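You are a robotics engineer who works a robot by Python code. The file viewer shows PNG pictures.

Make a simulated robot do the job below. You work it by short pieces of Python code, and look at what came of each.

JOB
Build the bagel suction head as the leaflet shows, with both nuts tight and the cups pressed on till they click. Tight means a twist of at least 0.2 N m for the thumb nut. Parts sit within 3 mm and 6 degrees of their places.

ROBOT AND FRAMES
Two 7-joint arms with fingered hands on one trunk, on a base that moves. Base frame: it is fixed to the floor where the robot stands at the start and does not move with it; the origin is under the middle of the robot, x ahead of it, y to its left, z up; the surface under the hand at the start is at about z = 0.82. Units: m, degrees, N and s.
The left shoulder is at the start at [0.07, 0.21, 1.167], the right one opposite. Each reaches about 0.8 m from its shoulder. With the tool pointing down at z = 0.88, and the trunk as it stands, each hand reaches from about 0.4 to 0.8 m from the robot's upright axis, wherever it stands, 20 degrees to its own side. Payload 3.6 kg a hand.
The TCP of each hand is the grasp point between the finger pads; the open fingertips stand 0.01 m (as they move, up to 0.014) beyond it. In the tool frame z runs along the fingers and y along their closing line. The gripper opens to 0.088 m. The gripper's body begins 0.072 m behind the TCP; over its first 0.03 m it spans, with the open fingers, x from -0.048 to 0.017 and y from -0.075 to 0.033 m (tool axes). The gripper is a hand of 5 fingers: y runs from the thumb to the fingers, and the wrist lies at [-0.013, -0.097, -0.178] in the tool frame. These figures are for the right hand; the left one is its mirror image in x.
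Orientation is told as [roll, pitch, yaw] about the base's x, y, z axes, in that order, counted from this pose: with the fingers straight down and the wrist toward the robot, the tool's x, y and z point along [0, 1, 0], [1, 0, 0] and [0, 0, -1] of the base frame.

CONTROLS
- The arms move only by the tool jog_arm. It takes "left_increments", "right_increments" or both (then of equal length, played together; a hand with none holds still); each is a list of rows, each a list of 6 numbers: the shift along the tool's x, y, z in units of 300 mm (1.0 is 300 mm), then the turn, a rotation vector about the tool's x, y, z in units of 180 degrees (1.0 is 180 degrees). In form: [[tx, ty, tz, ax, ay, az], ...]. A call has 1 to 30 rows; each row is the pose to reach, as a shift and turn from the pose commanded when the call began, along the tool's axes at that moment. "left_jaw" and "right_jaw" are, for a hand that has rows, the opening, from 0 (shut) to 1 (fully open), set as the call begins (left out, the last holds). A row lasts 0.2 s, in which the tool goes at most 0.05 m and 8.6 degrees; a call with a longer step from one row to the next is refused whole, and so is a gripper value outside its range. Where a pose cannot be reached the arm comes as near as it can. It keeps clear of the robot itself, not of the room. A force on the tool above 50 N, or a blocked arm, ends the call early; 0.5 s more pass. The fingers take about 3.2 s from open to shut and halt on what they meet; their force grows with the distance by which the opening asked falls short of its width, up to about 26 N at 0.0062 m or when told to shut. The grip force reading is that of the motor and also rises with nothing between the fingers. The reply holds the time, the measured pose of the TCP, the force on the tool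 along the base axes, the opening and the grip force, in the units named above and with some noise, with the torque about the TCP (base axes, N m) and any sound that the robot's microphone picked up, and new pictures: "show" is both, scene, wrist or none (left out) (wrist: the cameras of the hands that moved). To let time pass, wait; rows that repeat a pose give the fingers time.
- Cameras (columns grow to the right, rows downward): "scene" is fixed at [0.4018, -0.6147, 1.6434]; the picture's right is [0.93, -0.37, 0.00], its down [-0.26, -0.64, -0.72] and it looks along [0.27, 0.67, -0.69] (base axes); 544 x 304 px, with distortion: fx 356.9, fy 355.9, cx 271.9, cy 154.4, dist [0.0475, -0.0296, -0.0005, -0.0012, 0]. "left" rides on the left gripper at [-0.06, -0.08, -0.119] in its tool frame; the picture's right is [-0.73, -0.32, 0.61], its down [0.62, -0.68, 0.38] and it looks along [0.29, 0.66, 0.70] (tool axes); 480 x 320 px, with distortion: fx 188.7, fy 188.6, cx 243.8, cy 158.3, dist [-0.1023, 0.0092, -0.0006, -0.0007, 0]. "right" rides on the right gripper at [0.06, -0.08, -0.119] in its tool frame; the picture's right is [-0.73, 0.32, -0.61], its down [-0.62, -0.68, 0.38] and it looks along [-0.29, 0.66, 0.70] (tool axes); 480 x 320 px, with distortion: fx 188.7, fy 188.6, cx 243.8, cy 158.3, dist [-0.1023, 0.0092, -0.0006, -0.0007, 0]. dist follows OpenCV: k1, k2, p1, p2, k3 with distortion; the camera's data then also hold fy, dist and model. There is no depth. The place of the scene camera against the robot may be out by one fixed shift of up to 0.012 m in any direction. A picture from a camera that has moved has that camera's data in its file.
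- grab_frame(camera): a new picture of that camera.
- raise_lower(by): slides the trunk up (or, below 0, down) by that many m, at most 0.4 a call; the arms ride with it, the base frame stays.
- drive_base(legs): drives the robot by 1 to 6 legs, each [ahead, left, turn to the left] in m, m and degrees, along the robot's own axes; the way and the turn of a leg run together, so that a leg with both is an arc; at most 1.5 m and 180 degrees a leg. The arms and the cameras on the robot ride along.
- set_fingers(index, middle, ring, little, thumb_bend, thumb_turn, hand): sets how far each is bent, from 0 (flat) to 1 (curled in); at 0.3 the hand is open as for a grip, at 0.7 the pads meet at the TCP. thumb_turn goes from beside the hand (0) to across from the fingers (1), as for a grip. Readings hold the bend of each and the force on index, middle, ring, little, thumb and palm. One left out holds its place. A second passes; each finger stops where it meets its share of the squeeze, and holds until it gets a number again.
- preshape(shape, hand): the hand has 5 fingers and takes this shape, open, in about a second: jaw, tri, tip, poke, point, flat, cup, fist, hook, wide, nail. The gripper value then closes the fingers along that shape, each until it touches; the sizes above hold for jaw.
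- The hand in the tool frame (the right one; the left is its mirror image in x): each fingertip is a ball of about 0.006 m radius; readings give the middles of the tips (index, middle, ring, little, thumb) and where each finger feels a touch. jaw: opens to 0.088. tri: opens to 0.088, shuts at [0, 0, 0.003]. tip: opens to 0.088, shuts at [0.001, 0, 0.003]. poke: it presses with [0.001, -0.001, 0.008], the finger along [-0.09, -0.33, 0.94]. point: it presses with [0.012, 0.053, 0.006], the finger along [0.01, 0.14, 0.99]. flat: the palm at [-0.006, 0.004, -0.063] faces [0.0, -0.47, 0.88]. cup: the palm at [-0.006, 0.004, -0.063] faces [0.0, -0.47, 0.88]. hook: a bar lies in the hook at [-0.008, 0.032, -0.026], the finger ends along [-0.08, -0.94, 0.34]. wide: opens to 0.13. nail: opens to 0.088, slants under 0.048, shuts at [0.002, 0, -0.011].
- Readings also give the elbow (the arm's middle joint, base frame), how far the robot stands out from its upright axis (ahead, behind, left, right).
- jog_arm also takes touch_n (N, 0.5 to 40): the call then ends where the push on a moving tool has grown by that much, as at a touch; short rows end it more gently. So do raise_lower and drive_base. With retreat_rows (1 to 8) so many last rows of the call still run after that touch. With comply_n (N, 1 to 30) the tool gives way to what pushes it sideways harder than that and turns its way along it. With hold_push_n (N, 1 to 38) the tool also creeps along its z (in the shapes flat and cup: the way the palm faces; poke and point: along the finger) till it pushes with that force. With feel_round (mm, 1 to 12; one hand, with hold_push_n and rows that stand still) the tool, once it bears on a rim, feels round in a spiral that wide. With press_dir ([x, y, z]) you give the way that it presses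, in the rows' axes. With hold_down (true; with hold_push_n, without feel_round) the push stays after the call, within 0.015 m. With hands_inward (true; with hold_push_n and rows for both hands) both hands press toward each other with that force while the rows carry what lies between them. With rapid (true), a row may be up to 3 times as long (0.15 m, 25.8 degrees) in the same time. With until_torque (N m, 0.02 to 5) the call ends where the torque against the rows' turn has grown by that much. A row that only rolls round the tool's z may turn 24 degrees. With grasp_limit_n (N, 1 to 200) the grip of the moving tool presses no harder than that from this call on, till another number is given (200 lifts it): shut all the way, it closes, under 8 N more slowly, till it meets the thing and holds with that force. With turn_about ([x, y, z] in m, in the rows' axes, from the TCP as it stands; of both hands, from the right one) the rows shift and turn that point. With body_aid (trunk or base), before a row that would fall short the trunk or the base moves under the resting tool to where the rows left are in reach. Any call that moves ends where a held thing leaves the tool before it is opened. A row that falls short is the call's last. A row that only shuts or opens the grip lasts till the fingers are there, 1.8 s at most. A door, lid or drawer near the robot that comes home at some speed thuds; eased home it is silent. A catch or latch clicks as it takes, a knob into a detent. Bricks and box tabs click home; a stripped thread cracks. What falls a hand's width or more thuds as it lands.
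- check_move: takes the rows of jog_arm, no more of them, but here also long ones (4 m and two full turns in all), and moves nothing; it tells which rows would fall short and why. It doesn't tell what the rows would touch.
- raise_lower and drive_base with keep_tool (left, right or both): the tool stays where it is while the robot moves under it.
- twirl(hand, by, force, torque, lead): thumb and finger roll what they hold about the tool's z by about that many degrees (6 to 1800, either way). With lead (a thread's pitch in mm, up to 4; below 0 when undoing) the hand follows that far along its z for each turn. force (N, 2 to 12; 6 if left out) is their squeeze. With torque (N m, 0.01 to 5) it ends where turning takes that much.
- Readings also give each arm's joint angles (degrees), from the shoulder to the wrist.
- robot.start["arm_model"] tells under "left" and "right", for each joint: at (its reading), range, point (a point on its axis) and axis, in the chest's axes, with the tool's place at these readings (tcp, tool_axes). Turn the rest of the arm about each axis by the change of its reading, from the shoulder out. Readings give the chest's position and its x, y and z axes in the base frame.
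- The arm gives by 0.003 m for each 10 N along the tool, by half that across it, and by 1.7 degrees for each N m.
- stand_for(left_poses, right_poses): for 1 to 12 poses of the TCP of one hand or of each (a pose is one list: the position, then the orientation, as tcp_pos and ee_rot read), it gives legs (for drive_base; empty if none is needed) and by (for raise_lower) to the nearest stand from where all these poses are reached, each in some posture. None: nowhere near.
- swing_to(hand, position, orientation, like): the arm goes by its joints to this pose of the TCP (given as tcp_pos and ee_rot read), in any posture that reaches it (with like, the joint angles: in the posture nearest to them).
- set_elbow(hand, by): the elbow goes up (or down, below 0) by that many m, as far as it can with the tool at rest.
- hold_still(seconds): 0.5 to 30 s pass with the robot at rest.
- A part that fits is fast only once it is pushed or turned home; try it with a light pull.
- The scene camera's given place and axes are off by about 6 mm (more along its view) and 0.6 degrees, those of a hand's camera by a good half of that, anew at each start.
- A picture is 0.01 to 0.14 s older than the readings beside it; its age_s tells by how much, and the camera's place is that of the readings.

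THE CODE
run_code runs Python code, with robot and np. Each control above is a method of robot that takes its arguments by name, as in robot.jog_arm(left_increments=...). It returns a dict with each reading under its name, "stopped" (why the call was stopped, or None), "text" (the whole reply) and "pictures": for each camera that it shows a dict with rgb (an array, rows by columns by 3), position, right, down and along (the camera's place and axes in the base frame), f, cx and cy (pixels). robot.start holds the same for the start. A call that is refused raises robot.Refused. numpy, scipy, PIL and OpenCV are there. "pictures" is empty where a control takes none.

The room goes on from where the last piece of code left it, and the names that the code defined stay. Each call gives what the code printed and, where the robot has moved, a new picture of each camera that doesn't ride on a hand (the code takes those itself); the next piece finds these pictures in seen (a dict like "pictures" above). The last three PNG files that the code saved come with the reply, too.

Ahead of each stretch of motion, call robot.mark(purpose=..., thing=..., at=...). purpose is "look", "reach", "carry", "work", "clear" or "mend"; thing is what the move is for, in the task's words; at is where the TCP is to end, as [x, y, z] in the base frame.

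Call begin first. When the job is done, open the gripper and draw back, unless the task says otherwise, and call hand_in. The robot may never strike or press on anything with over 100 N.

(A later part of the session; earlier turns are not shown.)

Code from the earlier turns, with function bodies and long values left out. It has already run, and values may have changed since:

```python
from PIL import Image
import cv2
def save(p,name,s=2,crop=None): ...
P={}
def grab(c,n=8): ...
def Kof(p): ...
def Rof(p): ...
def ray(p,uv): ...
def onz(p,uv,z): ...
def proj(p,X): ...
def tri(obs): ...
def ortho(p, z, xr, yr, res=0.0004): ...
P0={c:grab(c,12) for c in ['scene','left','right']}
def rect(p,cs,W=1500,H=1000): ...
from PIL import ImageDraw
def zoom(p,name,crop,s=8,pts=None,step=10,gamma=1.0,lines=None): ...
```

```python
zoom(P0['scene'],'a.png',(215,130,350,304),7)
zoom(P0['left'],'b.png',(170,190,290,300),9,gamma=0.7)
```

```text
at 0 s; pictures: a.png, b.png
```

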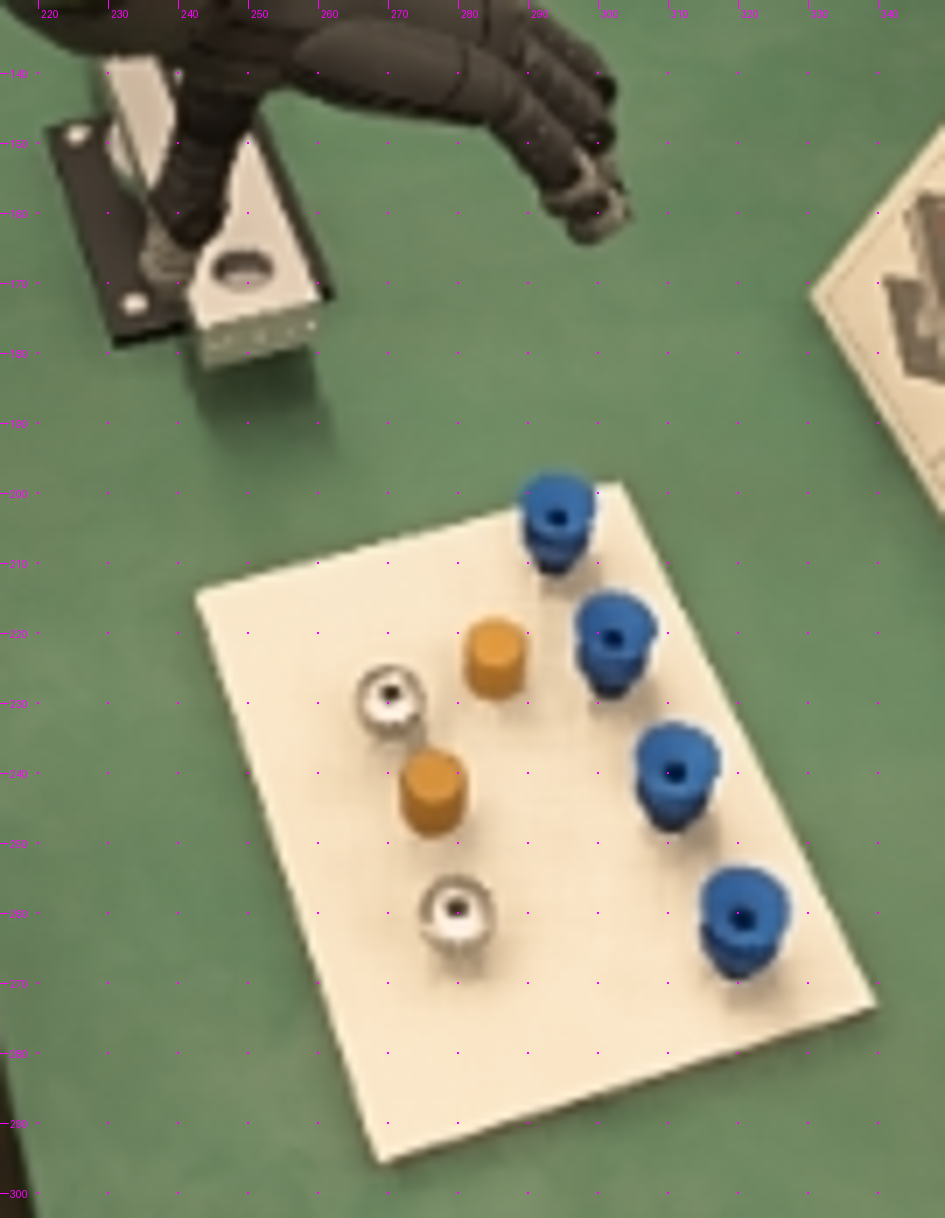

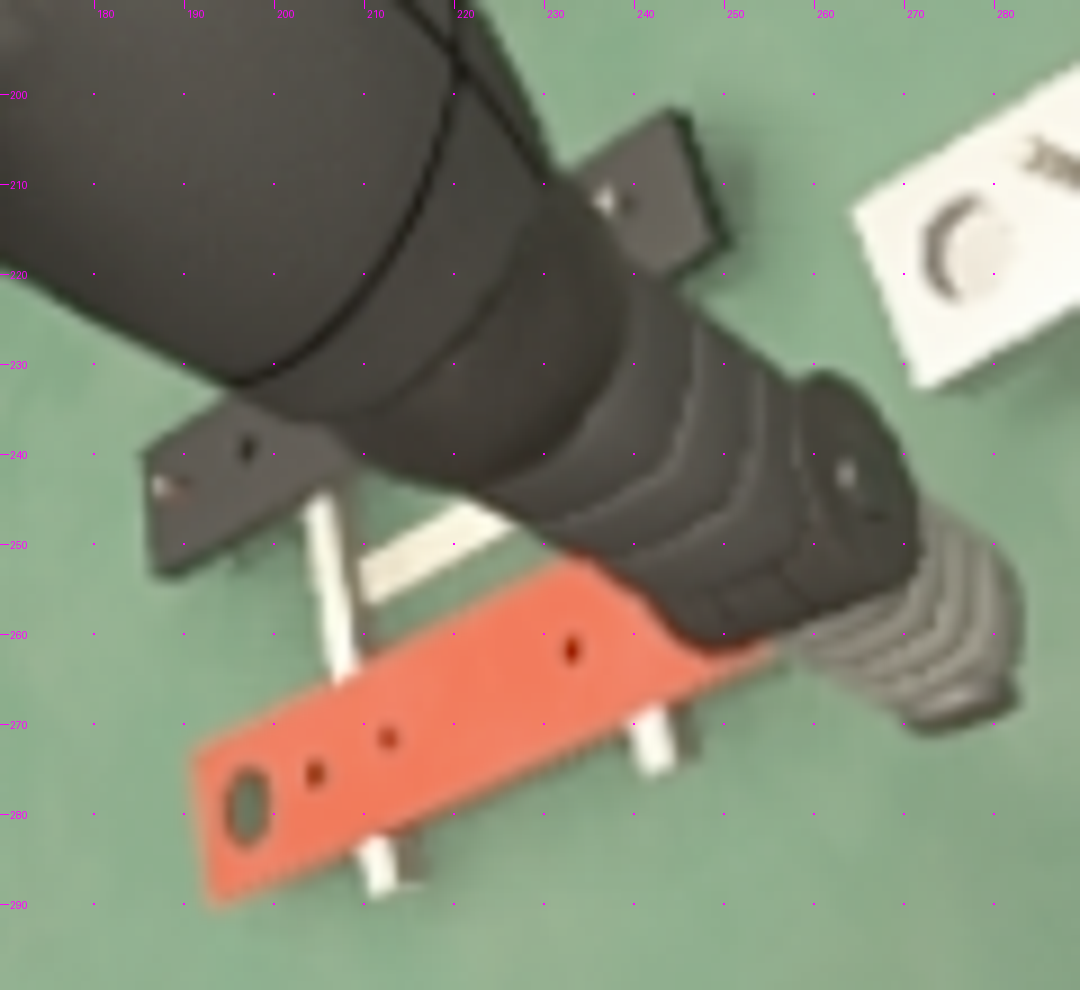

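```python
from scipy.spatial.transform import Rotation as Rot
from scipy.optimize import least_squares
def Z(crop0,s): return lambda x,y:(x/s+crop0[0]-.5,y/s+crop0[1]-.5)
V={'s0':('scene',P0['scene']),'l0':('left',P0['left']),'r0':('right',P0['right'])}
OBS=[]
def add(v,z,d,sig=0.4):
    for k,xy in d.items(): OBS.append((v,k,z(*xy),sig))
add('l0',Z((255,130),9),dict(bFR=(1076,106),bNR=(1245,275),bFL=(85,750),bNL=(153,932),pkR=(1051,264),pkL=(203,788),sRb=(902,358),sRt=(874,303),sLb=(320,718),sLt=(261,690),boltR=(973,617),boltL=(550,859)))
add('l0',Z((365,35),8),dict(shFL=(77,583),shNL=(575,1012),c1=(260,514),c2=(446,376),c3=(627,236),c4=(802,100),f1=(517,530),f2=(808,506),n1=(681,623)))
add('r0',Z((0,55),6),dict(bFR=(424,448),bNR=(290,541),pkR=(299,441),sRb=(221,366),sRt=(200,311),boltR=(117,489),shFL=(789,508),shNL=(427,815),shFR=(1204,850),shNR=(971,1205),c1=(791,577),c2=(910,676),c3=(1026,771),c4=(1137,858),f1=(801,733),f2=(828,888),n1=(731,830),n2=(918,987)))
add('s0',Z((215,130),7),dict(bFR=(322,299),bNR=(199,329),pkR=(243,269),boltR=(135,302),boltL=(77,134),shFL=(622,481),shNL=(194,593),shFR=(878,1005),shNR=(379,1164),c1=(558,502),c2=(616,623),c3=(677,757),c4=(744,903),f1=(496,643),f2=(433,775),n1=(391,693),n2=(458,908)))
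CAL={c:np.zeros(6) for c in ['scene','left','right']}
def cor(p,c,cal=None):
    e=(cal or CAL)[c]; R=Rof(p); q=dict(p)
    q['position']=np.array(p['position'])+R.T@e[:3]
    R2=Rot.from_rotvec(e[3:]).as_matrix()@R
    q['right'],q['down'],q['along']=R2; return q
PT={}
PRI=[]  # functions of PT -> residual lists
def ba(show=True):
    names=sorted({k for _,k,_,_ in OBS})
    for k in names:
        if k not in PT:
            o=[(cor(V[v][1],V[v][0]),uv) for v,kk,uv,_ in OBS if kk==k]
            PT[k]=tri(o)[0] if len(o)>1 else onz(o[0][0],o[0][1],0.88)
    cams=list(CAL)
    def un(x):
        return {c:x[6*i:6*i+6] for i,c in enumerate(cams)},{k:x[18+3*i:21+3*i] for i,k in enumerate(names)}
    byv={v:[o for o in OBS if o[0]==v] for v in V}
    X0={k:PT[k].copy() for k in names}
    def f(x):
        cal,pt=un(x);r=[]
        for v,os_ in byv.items():
            if not os_: continue
            q=cor(V[v][1],V[v][0],cal)
            r.append(((proj(q,np.array([pt[o[1]] for o in os_]))-np.array([o[2] for o in os_]))/np.array([o[3] for o in os_])[:,None]).ravel())
        for c in cams:
            s=(0.009,0.6) if c=='scene' else (0.003,0.35)
            r.append(cal[c][:3]/s[0]);r.append(cal[c][3:]/np.radians(s[1]))
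        for g in PRI: r.append(np.ravel(g(pt,cal)))
        r.append(np.concatenate([(pt[k]-X0[k])/0.5 for k in names]))
        return np.concatenate(r)
    x0=np.concatenate([CAL[c] for c in cams]+[PT[k] for k in names])
    s=least_squares(f,x0,x_scale=0.001,loss='soft_l1',f_scale=2)
    cal,pt=un(s.x);CAL.update(cal);PT.update(pt)
    C=np.sqrt(np.diag(np.linalg.inv(s.jac.T@s.jac)))
    if show:
        print('cost',s.cost,len(s.fun))
        for c in cams: print(c,CAL[c][:3]*1000,np.degrees(CAL[c][3:]))
        for i,k in enumerate(names):
            e=[(v,round(float(np.linalg.norm(proj(cor(V[v][1],V[v][0]),PT[k])-uv)),1)) for v,kk,uv,_ in OBS if kk==k]
            print(k,PT[k],(C[18+3*i:21+3*i]*1000).round(1),e)
PRI.append(lambda p,c:[(p[k][2]-p['pkR'][2])/0.0002 for k in ['bFR','bNR','bFL','bNL','pkL','sRb','sLb']])
PRI.append(lambda p,c:np.r_[(p['sRt']-p['sRb'])[:2],(p['sLt']-p['sLb'])[:2],p['sLt'][2]-p['sRt'][2]]/0.0002)
PRI.append(lambda p,c:[(p[a][2]-p[b][2])/0.0002 for a,b in [('shFL','shNL'),('shFL','shFR'),('shFL','shNR'),('c1','c2'),('c1','c3'),('c1','c4'),('f1','f2'),('n1','n2'),('boltL','boltR')]])
ba()
```

```text
cost 6.991111638202962 223
scene [-0.1779  7.2091 10.5796] [0.4928 0.2283 0.1987]
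left [0.0678 1.145  2.7661] [ 0.0532  0.3507 -0.0461]
right [ 3.398   0.2916 -2.8297] [ 0.1659 -0.0487 -0.065 ]
bFL [0.6375 0.3048 0.8992] [4.2 5.7 6. ] [('l0', 0.0)]
bFR [0.6214 0.0349 0.8992] [3.6 2.8 6. ] [('l0', 0.2), ('r0', 0.3), ('s0', 0.2)]
bNL [0.5885 0.308  0.8992] [3.7 5.7 6. ] [('l0', 0.0)]
bNR [0.5719 0.0372 0.8992] [3.2 2.8 6. ] [('l0', 0.2), ('r0', 0.0), ('s0', 0.3)]
boltL [0.571  0.2302 0.8369] [3.6 4.8 7.4] [('l0', 0.1), ('s0', 0.2)]
boltR [0.5643 0.1167 0.8369] [3.4 3.5 7.4] [('l0', 0.0), ('r0', 0.1), ('s0', 0.2)]
c1 [ 0.6787 -0.0726  0.8682] [4.2 2.9 6.4] [('l0', 0.1), ('r0', 0.1), ('s0', 0.2)]
c2 [ 0.6752 -0.1317  0.8682] [4.2 3.2 6.4] [('l0', 0.1), ('r0', 0.2), ('s0', 0.2)]
c3 [ 0.6715 -0.1913  0.8682] [4.2 3.6 6.4] [('l0', 0.1), ('r0', 0.2), ('s0', 0.1)]
c4 [ 0.6678 -0.2505  0.8682] [4.2 4.1 6.5] [('l0', 0.1), ('r0', 0.2), ('s0', 0.1)]
f1 [ 0.6359 -0.1138  0.8534] [3.9 3.1 6.6] [('l0', 0.2), ('r0', 0.1), ('s0', 0.1)]
f2 [ 0.5927 -0.1585  0.8534] [3.5 3.3 6.6] [('l0', 0.1), ('r0', 0.2), ('s0', 0.1)]
n1 [ 0.5922 -0.1179  0.8494] [3.5 3.1 6.6] [('l0', 0.1), ('r0', 0.0), ('s0', 0.0)]
n2 [ 0.5819 -0.2075  0.8494] [3.5 3.7 6.6] [('r0', 0.1), ('s0', 0.1)]
pkL [0.6115 0.2803 0.8992] [3.9 5.3 6. ] [('l0', 0.0)]
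pkR [0.5976 0.0613 0.8992] [3.4 2.9 6. ] [('l0', 0.2), ('r0', 0.1), ('s0', 0.1)]
sLb [0.6096 0.2458 0.8992] [3.8 4.7 6. ] [('l0', 0.1)]
sLt [0.6096 0.2457 0.9301] [3.8 4.7 5.7] [('l0', 0.1)]
sRb [0.6002 0.0959 0.8992] [3.5 3.1 6. ] [('l0', 0.1), ('r0', 0.2)]
sRt [0.6002 0.0959 0.9301] [3.5 3.1 5.7] [('l0', 0.1), ('r0', 0.2)]
shFL [ 0.7209 -0.0449  0.8305] [4.8 3.  6.9] [('l0', 0.2), ('r0', 0.0), ('s0', 0.2)]
shFR [ 0.7061 -0.2836  0.8305] [4.7 4.5 6.9] [('r0', 0.2), ('s0', 0.1)]
shNL [ 0.5416 -0.0348  0.8305] [3.2 2.8 6.9] [('l0', 0.1), ('r0', 0.1), ('s0', 0.1)]
shNR [ 0.5277 -0.2729  0.8305] [3.3 4.2 6.9] [('r0', 0.0), ('s0', 0.0)]
at 0 s; pictures: none, as the robot has not moved
```

```python
def CV(v): return cor(V[v][1],V[v][0])
z=Z((170,190),9)
for n,xy in dict(gFL=(190,752),gNL=(212,908),gh=(247,806),gs=(315,773),g1=(388,738),g2=(572,650),pFL=(140,455),pNL=(152,575),pFR=(670,108),pNR=(718,243),ps=(247,448)).items():
    print(n,onz(CV('l0'),z(*xy),0.85),onz(CV('l0'),z(*xy),0.87))
print('edge',onz(CV('s0'),(200,200),.828),onz(CV('s0'),(218,300),.828))
print('leaf',tri([(CV('s0'),(394,92.5)),(CV('r0'),(208,15.5))]),tri([(CV('s0'),(330.3,172)),(CV('r0'),(141,99.5))]))
im=np.hstack([ortho(CV('l0'),0.86,(0.45,0.85),(-0.1,0.8),0.0006)])
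Image.fromarray(im).save('a.png')
R0=np.array([[0,1,0],[1,0,0],[0,0,-1.]]).T
def RR(rpy): return Rot.from_euler('xyz',rpy,degrees=True).as_matrix()@R0
AM=robot.start['arm_model']
def fk(h,q):
    m=AM[h];T=np.eye(4);el=None
    for i in range(7):
        a=np.array(m['axis'][i]);p=np.array(m['point'][i])
        if i==3: el=T[:3,:3]@p+T[:3,3]
        R=Rot.from_rotvec(a/np.linalg.norm(a)*np.radians(q[i]-m['at'][i])).as_matrix()
        A=np.eye(4);A[:3,:3]=R;A[:3,3]=p-R@p;T=T@A
    return T[:3,:3]@m['tcp']+T[:3,3],T[:3,:3]@np.array(m['tool_axes']).T,el
def ik(h,pos,rpy,chest,q0=None):
    rg=np.array(AM[h]['range']);q0=np.array(AM[h]['at']) if q0 is None else q0
    mid=rg.mean(1);hw=(rg[:,1]-rg[:,0])/2
    def f(q):
        p,R,_=fk(h,q);return np.r_[(p+chest-pos)*1000,np.degrees(Rot.from_matrix(R@RR(rpy).T).as_rotvec())*3,((q-mid)/hw)**3*0.5]
    s=least_squares(f,np.clip(q0,rg[:,0]+1,rg[:,1]-1),bounds=(rg[:,0],rg[:,1]),max_nfev=60)
    return s.x.round(0),round(float(np.linalg.norm(s.fun[:6])),1)
for ch in [(0.005,0.2,1.167),(0.06,0.2,1.167),(0.06,0.2,1.25)]:
    print(ch)
    for pos,yaw in [((.668,-.25,.85),-20),((.668,-.25,.85),0),((.636,-.114,.84),45),((.636,-.114,.84),20),((.61,.28,.91),0),((.61,.28,.91),40),((.6,.06,.91),0),((.6,.06,1.0),20)]:
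        print(' R',pos,yaw,*ik('right',np.array(pos),[0,0,yaw],np.array(ch)))
    for pos,yaw in [((.605,.17,.91),-4),((.6,.5,.86),-4),((.72,.5,.86),-4)]:
        print(' L',pos,yaw,*ik('left',np.array(pos),[0,0,yaw],np.array(ch)))
```

```text
gFL [0.6319 0.6411 0.85  ] [0.6236 0.617  0.87  ]
gNL [0.5815 0.6429 0.85  ] [0.5756 0.6188 0.87  ]
gh [0.6054 0.6172 0.85  ] [0.5983 0.5943 0.87  ]
gs [0.6035 0.5827 0.85  ] [0.5965 0.5614 0.87  ]
g1 [0.6013 0.5477 0.85  ] [0.5944 0.5281 0.87  ]
g2 [0.5957 0.4679 0.85  ] [0.5891 0.452  0.87  ]
pFL [0.7437 0.6439 0.85  ] [0.73   0.6197 0.87  ]
pNL [0.6978 0.6469 0.85  ] [0.6863 0.6226 0.87  ]
pFR [0.7262 0.3706 0.85  ] [0.7134 0.3593 0.87  ]
pNR [0.6774 0.372  0.85  ] [0.667  0.3607 0.87  ]
ps [0.7181 0.5854 0.85  ] [0.7056 0.5641 0.87  ]
edge [0.4458 0.0587 0.828 ] [ 0.4182 -0.2387  0.828 ]
leaf (array([0.9955, 0.0122, 1.0857]), [np.float64(0.0), np.float64(0.0)]) (array([0.8445, 0.0217, 0.8262]), [np.float64(0.5), np.float64(0.5)])
(0.005, 0.2, 1.167)
 R (0.668, -0.25, 0.85) -20 [ 68.  47. -77.  51.  61. -46.  33.] 0.0
 R (0.668, -0.25, 0.85) 0 [ 68.  47. -74.  44.  83. -42.  -6.] 0.0
 R (0.636, -0.114, 0.84) 45 [ 63.  45. -69.  55. 100. -53. -47.] 0.0
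 R (0.636, -0.114, 0.84) 20 [ 61.  50. -71.  71.  75. -44.  -1.] 0.0
 R (0.61, 0.28, 0.91) 0 [  92.   -1. -109.   68.   60.  -63.   82.] 0.0
 R (0.61, 0.28, 0.91) 40 [  89.    8. -104.   69.   76.  -43.   30.] 0.0
 R (0.6, 0.06, 0.91) 0 [  90.   38. -105.   96.   52.  -60.   73.] 0.0
 R (0.6, 0.06, 1.0) 20 [ 98.  43. -99.  96.  72. -56.  41.] 0.0
 L (0.605, 0.17, 0.91) -4 [  92.   10. -109.   80.   58.  -61.   80.] 0.0
 L (0.6, 0.5, 0.86) -4 [ 66.  57. -80.  90.  54. -49.  39.] 0.0
 L (0.72, 0.5, 0.86) -4 [ 71.  31. -74.  43.  69. -45.   9.] 0.0
(0.06, 0.2, 1.167)
 R (0.668, -0.25, 0.85) -20 [ 66.  60. -80.  73.  56. -47.  46.] 0.0
 R (0.668, -0.25, 0.85) 0 [ 61.  60. -72.  67.  75. -42.   9.] 0.0
 R (0.636, -0.114, 0.84) 45 [ 56.  56. -66.  76.  95. -50. -37.] 0.0
 R (0.636, -0.114, 0.84) 20 [ 57.  60. -70.  88.  68. -43.   9.] 0.0
 R (0.61, 0.28, 0.91) 0 [  98.    1. -115.   84.   61.  -64.   96.] 0.0
 R (0.61, 0.28, 0.91) 40 [ 84.  14. -97.  86.  61. -51.  43.] 0.0
 R (0.6, 0.06, 0.91) 0 [  94.   43. -110.  110.   48.  -63.   83.] 0.0
 R (0.6, 0.06, 1.0) 20 [ 101.   49. -102.  111.   68.  -58.   50.] 0.0
 L (0.605, 0.17, 0.91) -4 [  99.   12. -115.   94.   56.  -63.   94.] 0.0
 L (0.6, 0.5, 0.86) -4 [ 62.  65. -79. 104.  49. -51.  47.] 0.0
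 L (0.72, 0.5, 0.86) -4 [ 69.  45. -78.  69.  61. -47.  27.] 0.0
(0.06, 0.2, 1.25)
 R (0.668, -0.25, 0.85) -20 [ 59.  53. -82.  61.  53. -36.  47.] 0.0
 R (0.668, -0.25, 0.85) 0 [ 54.  53. -71.  55.  78. -32.   1.] 0.0
 R (0.636, -0.114, 0.84) 45 [ 46.  48. -58.  64.  93. -46. -48.] 0.0
 R (0.636, -0.114, 0.84) 20 [ 43.  52. -61.  77.  64. -37.   2.] 0.0
 R (0.61, 0.28, 0.91) 0 [  84.    1. -113.   78.   48.  -64.   96.] 0.0
 R (0.61, 0.28, 0.91) 40 [ 70.  12. -92.  79.  50. -49.  39.] 0.0
 R (0.6, 0.06, 0.91) 0 [  75.   42. -101.  104.   35.  -62.   81.] 0.0
 R (0.6, 0.06, 1.0) 20 [ 84.  49. -96. 109.  54. -55.  52.] 0.0
 L (0.605, 0.17, 0.91) -4 [  84.   11. -112.   88.   43.  -62.   93.] 0.0
 L (0.6, 0.5, 0.86) -4 [ 45.  59. -70.  95.  39. -44.  46.] 0.0
 L (0.72, 0.5, 0.86) -4 [ 61.  39. -78.  58.  60. -37.  23.] 0.0
at 0 s; pictures: a.png
```

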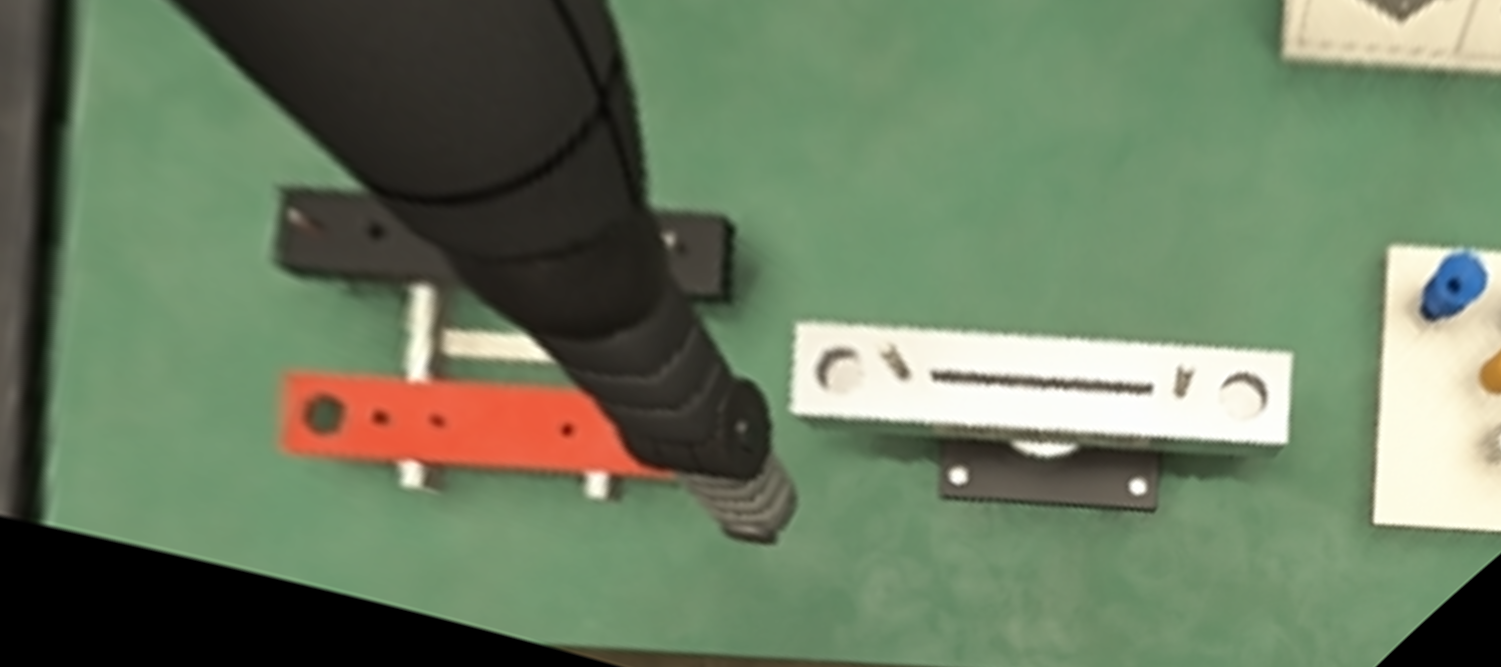

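```python
def state(h,n=6):
    rs=[robot.grab_frame(camera=h) for i in range(n)]
    pos=np.mean([r[h+'_tcp_pos'] for r in rs],0)
    R=Rot.from_matrix([RR(r[h+'_ee_rot']) for r in rs]).mean().as_matrix()
    return pos,R
print(robot.grab_frame(camera='right').keys())
robot.mark(purpose='reach',thing='first filter',at=[0.595,-0.009,1.197])
r=robot.drive_base(legs=[[0.04,0.2,0]])
print(r['text'])
V['l1']=('left',grab('left'));V['r1']=('right',grab('right'));V['s1']=('scene',grab('scene'))
zoom(CV('l1'),'a.png',(180,0,480,320),4,pts=list(PT.values()),step=20)
zoom(CV('r1'),'b.png',(0,0,300,320),4,pts=list(PT.values()),step=20)
```

```text
dict_keys(['stopped', 'text', 'taken', 'pictures'])
time: 2.1
left_tcp_pos: [0.5748, 0.4036, 1.156]
left_ee_rot: [-0.2, 0.3, 0.1]
left_force: [-0.1, 0.1, 0.0]
left_torque: [-0.01, -0.04, 0.01]
left_gripper_width: 0.0879
left_gripper_force: 0.0
left_shape: jaw
left_bend: [0.3, 0.3, 0.3, 0.3, 0.3, 0.97]
left_finger forces: [0.0, 0.1, 0.0, 0.0, 0.0, 0.1]
left_fingertips: [[-0.0052, 0.0492, 0.0021], [0.0088, 0.0497, 0.0029], [0.0229, 0.0504, 0.0006], [0.0359, 0.0477, -0.0162], [0.0, -0.0495, 0.0013]]
left_joint angles: [119.3, 51.1, -95.8, 107.2, 81.8, -80.2, 57.1]
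left_elbow: [0.2984, 0.6394, 1.2707]
right_tcp_pos: [0.5939, 0.0003, 1.1981]
right_ee_rot: [0.0, 0.1, 0.1]
right_force: [-0.4, 0.1, 0.9]
right_torque: [0.0, -0.03, -0.02]
right_gripper_width: 0.0878
right_gripper_force: 0.0
right_shape: jaw
right_bend: [0.3, 0.3, 0.3, 0.3, 0.3, 0.97]
right_finger forces: [0.1, 0.0, 0.0, 0.0, 0.0, 0.0]
right_fingertips: [[0.005, 0.0489, 0.0018], [-0.0084, 0.0499, 0.0034], [-0.0229, 0.0506, -0.0004], [-0.0361, 0.0484, -0.0163], [-0.0001, -0.0498, 0.0011]]
right_joint angles: [123.9, 48.8, -97.0, 97.8, 86.6, -81.0, 49.5]
right_elbow: [0.3001, -0.218, 1.2883]
trunk travel left (down, up): [-0.703, 0.237]
robot x, y, heading: [0.0367, 0.2068, 0.3]
stands out: [0.618, 0.267, 0.499, 0.49]
chest position: [0.0437, 0.2078, 1.1672]
chest axes: [[1.0, 0.0034, -0.0033], [-0.0034, 1.0, -0.0011], [0.0033, 0.0012, 1.0]]
at 2 s; pictures: scene, a.png, b.png
```

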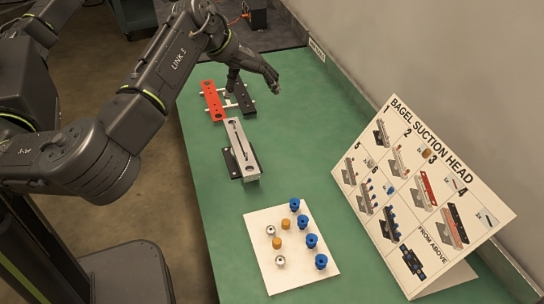

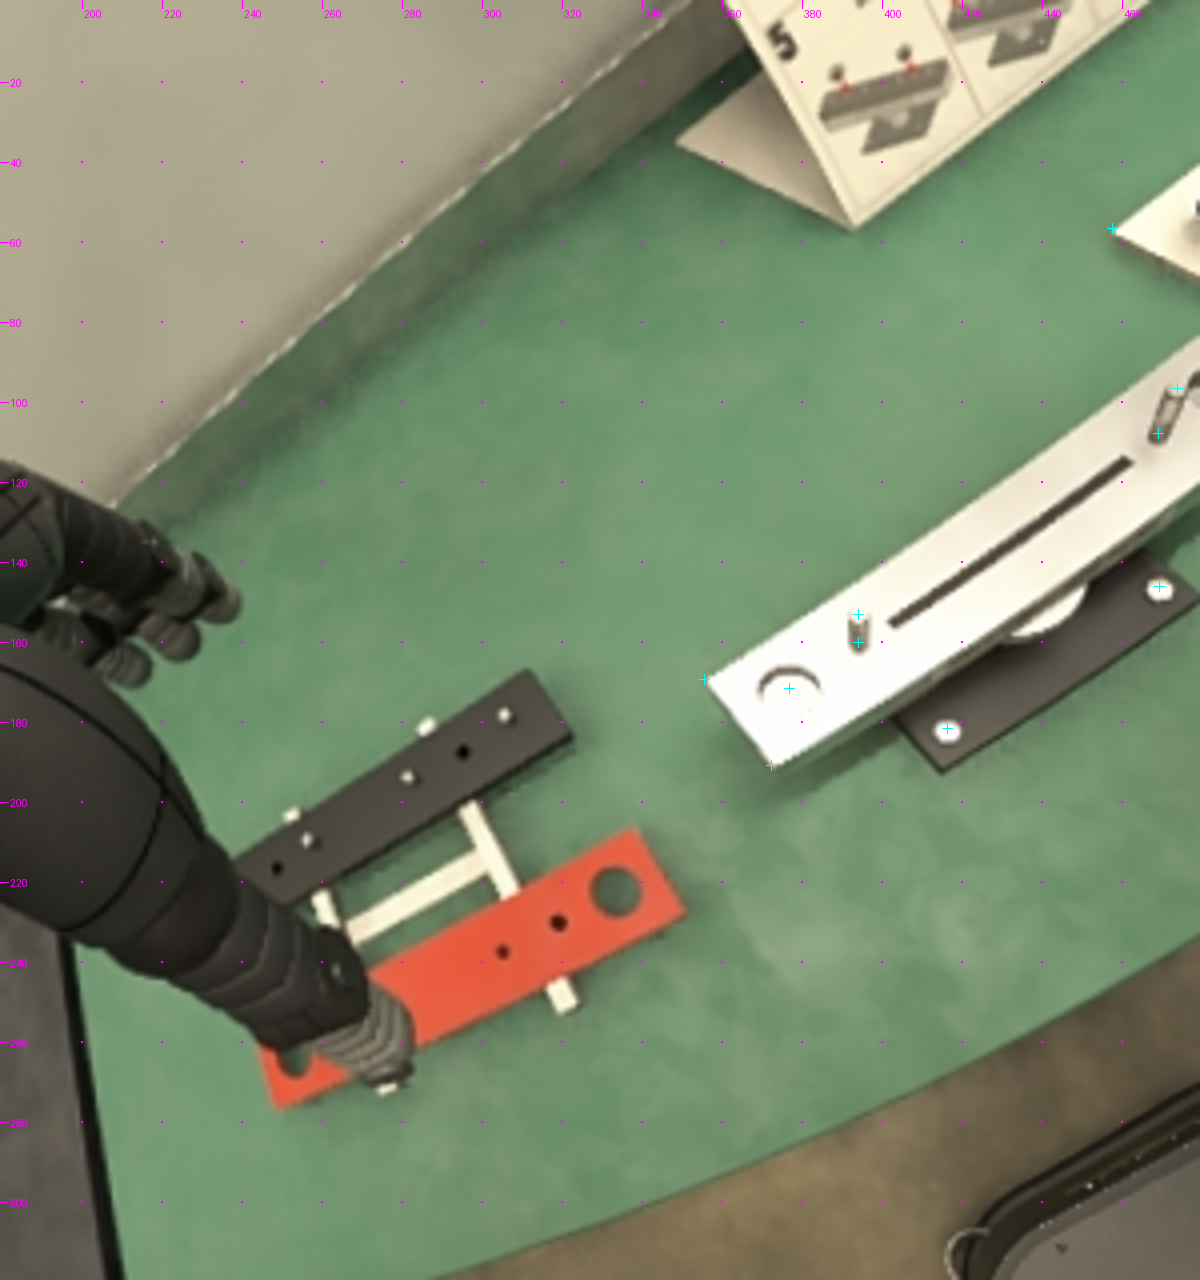

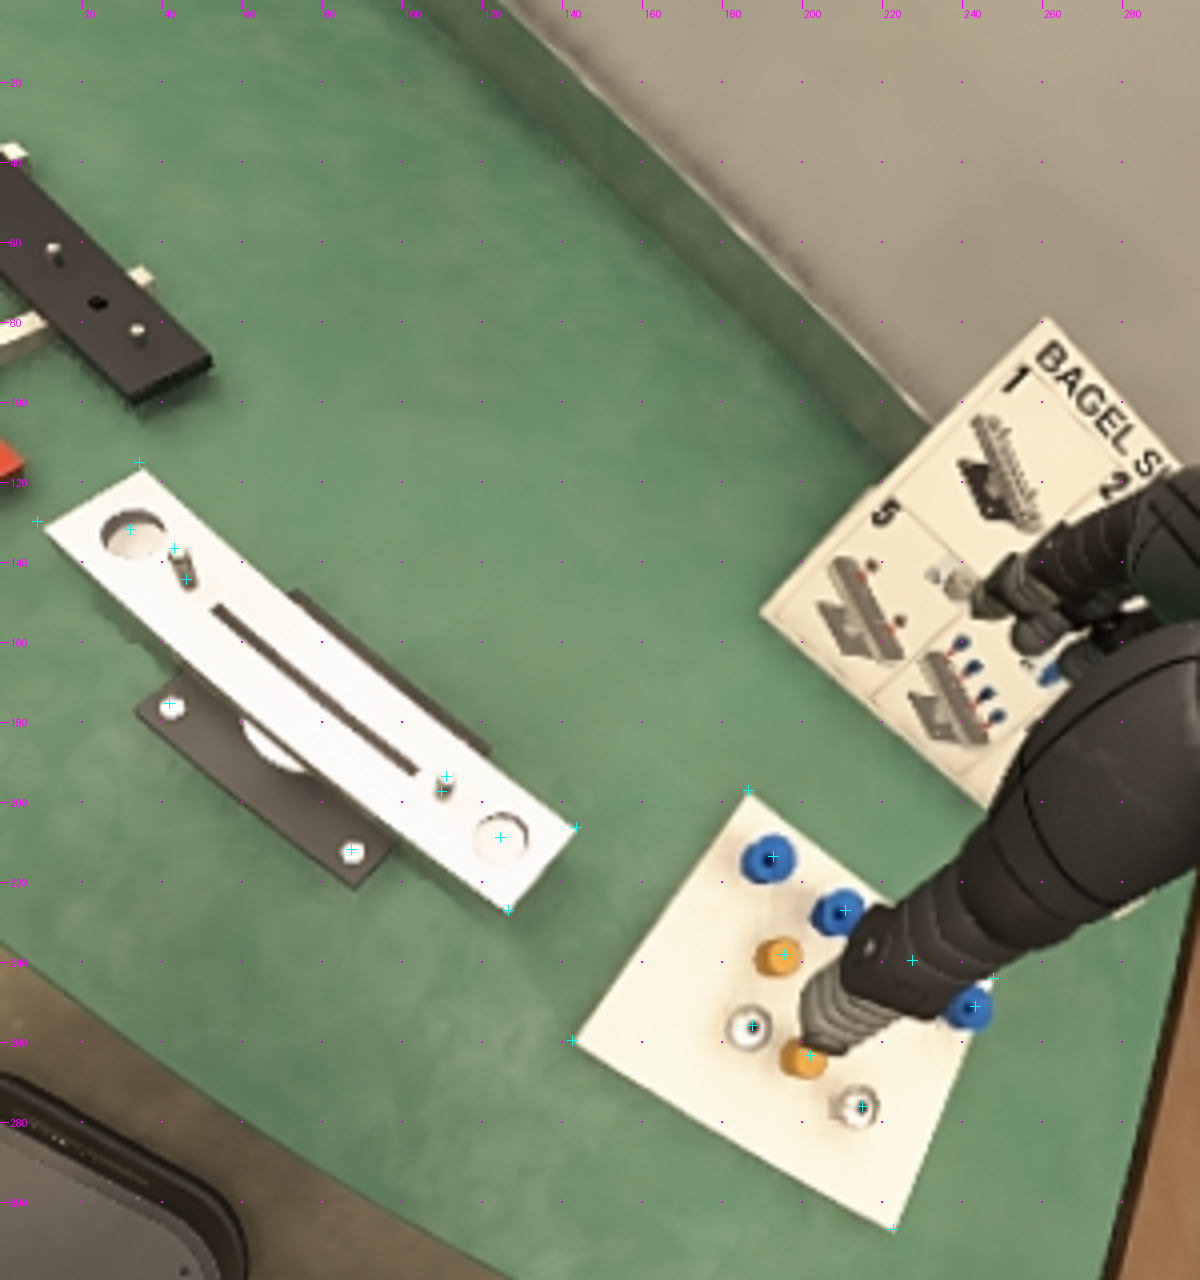

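```python
zoom(CV('l1'),'a.png',(235,80,480,285),6)
zoom(CV('r1'),'b.png',(0,50,230,310),5)
zoom(CV('s1'),'c.png',(190,70,275,190),10,gamma=0.8)
ps=[robot.grab_frame(camera='right')['pictures']['right'] for i in range(5)]
for p in ps: print(p['position'],p['along'])
```

```text
[0.5146 0.0585 1.3159] [ 0.6531 -0.2906 -0.6993]
[0.5146 0.0585 1.3159] [ 0.6531 -0.2906 -0.6993]
[0.5146 0.0585 1.3159] [ 0.6531 -0.2906 -0.6993]
[0.5146 0.0585 1.3159] [ 0.6531 -0.2906 -0.6993]
[0.5146 0.0585 1.3159] [ 0.6531 -0.2906 -0.6993]
at 2 s; pictures: a.png, b.png, c.png
```

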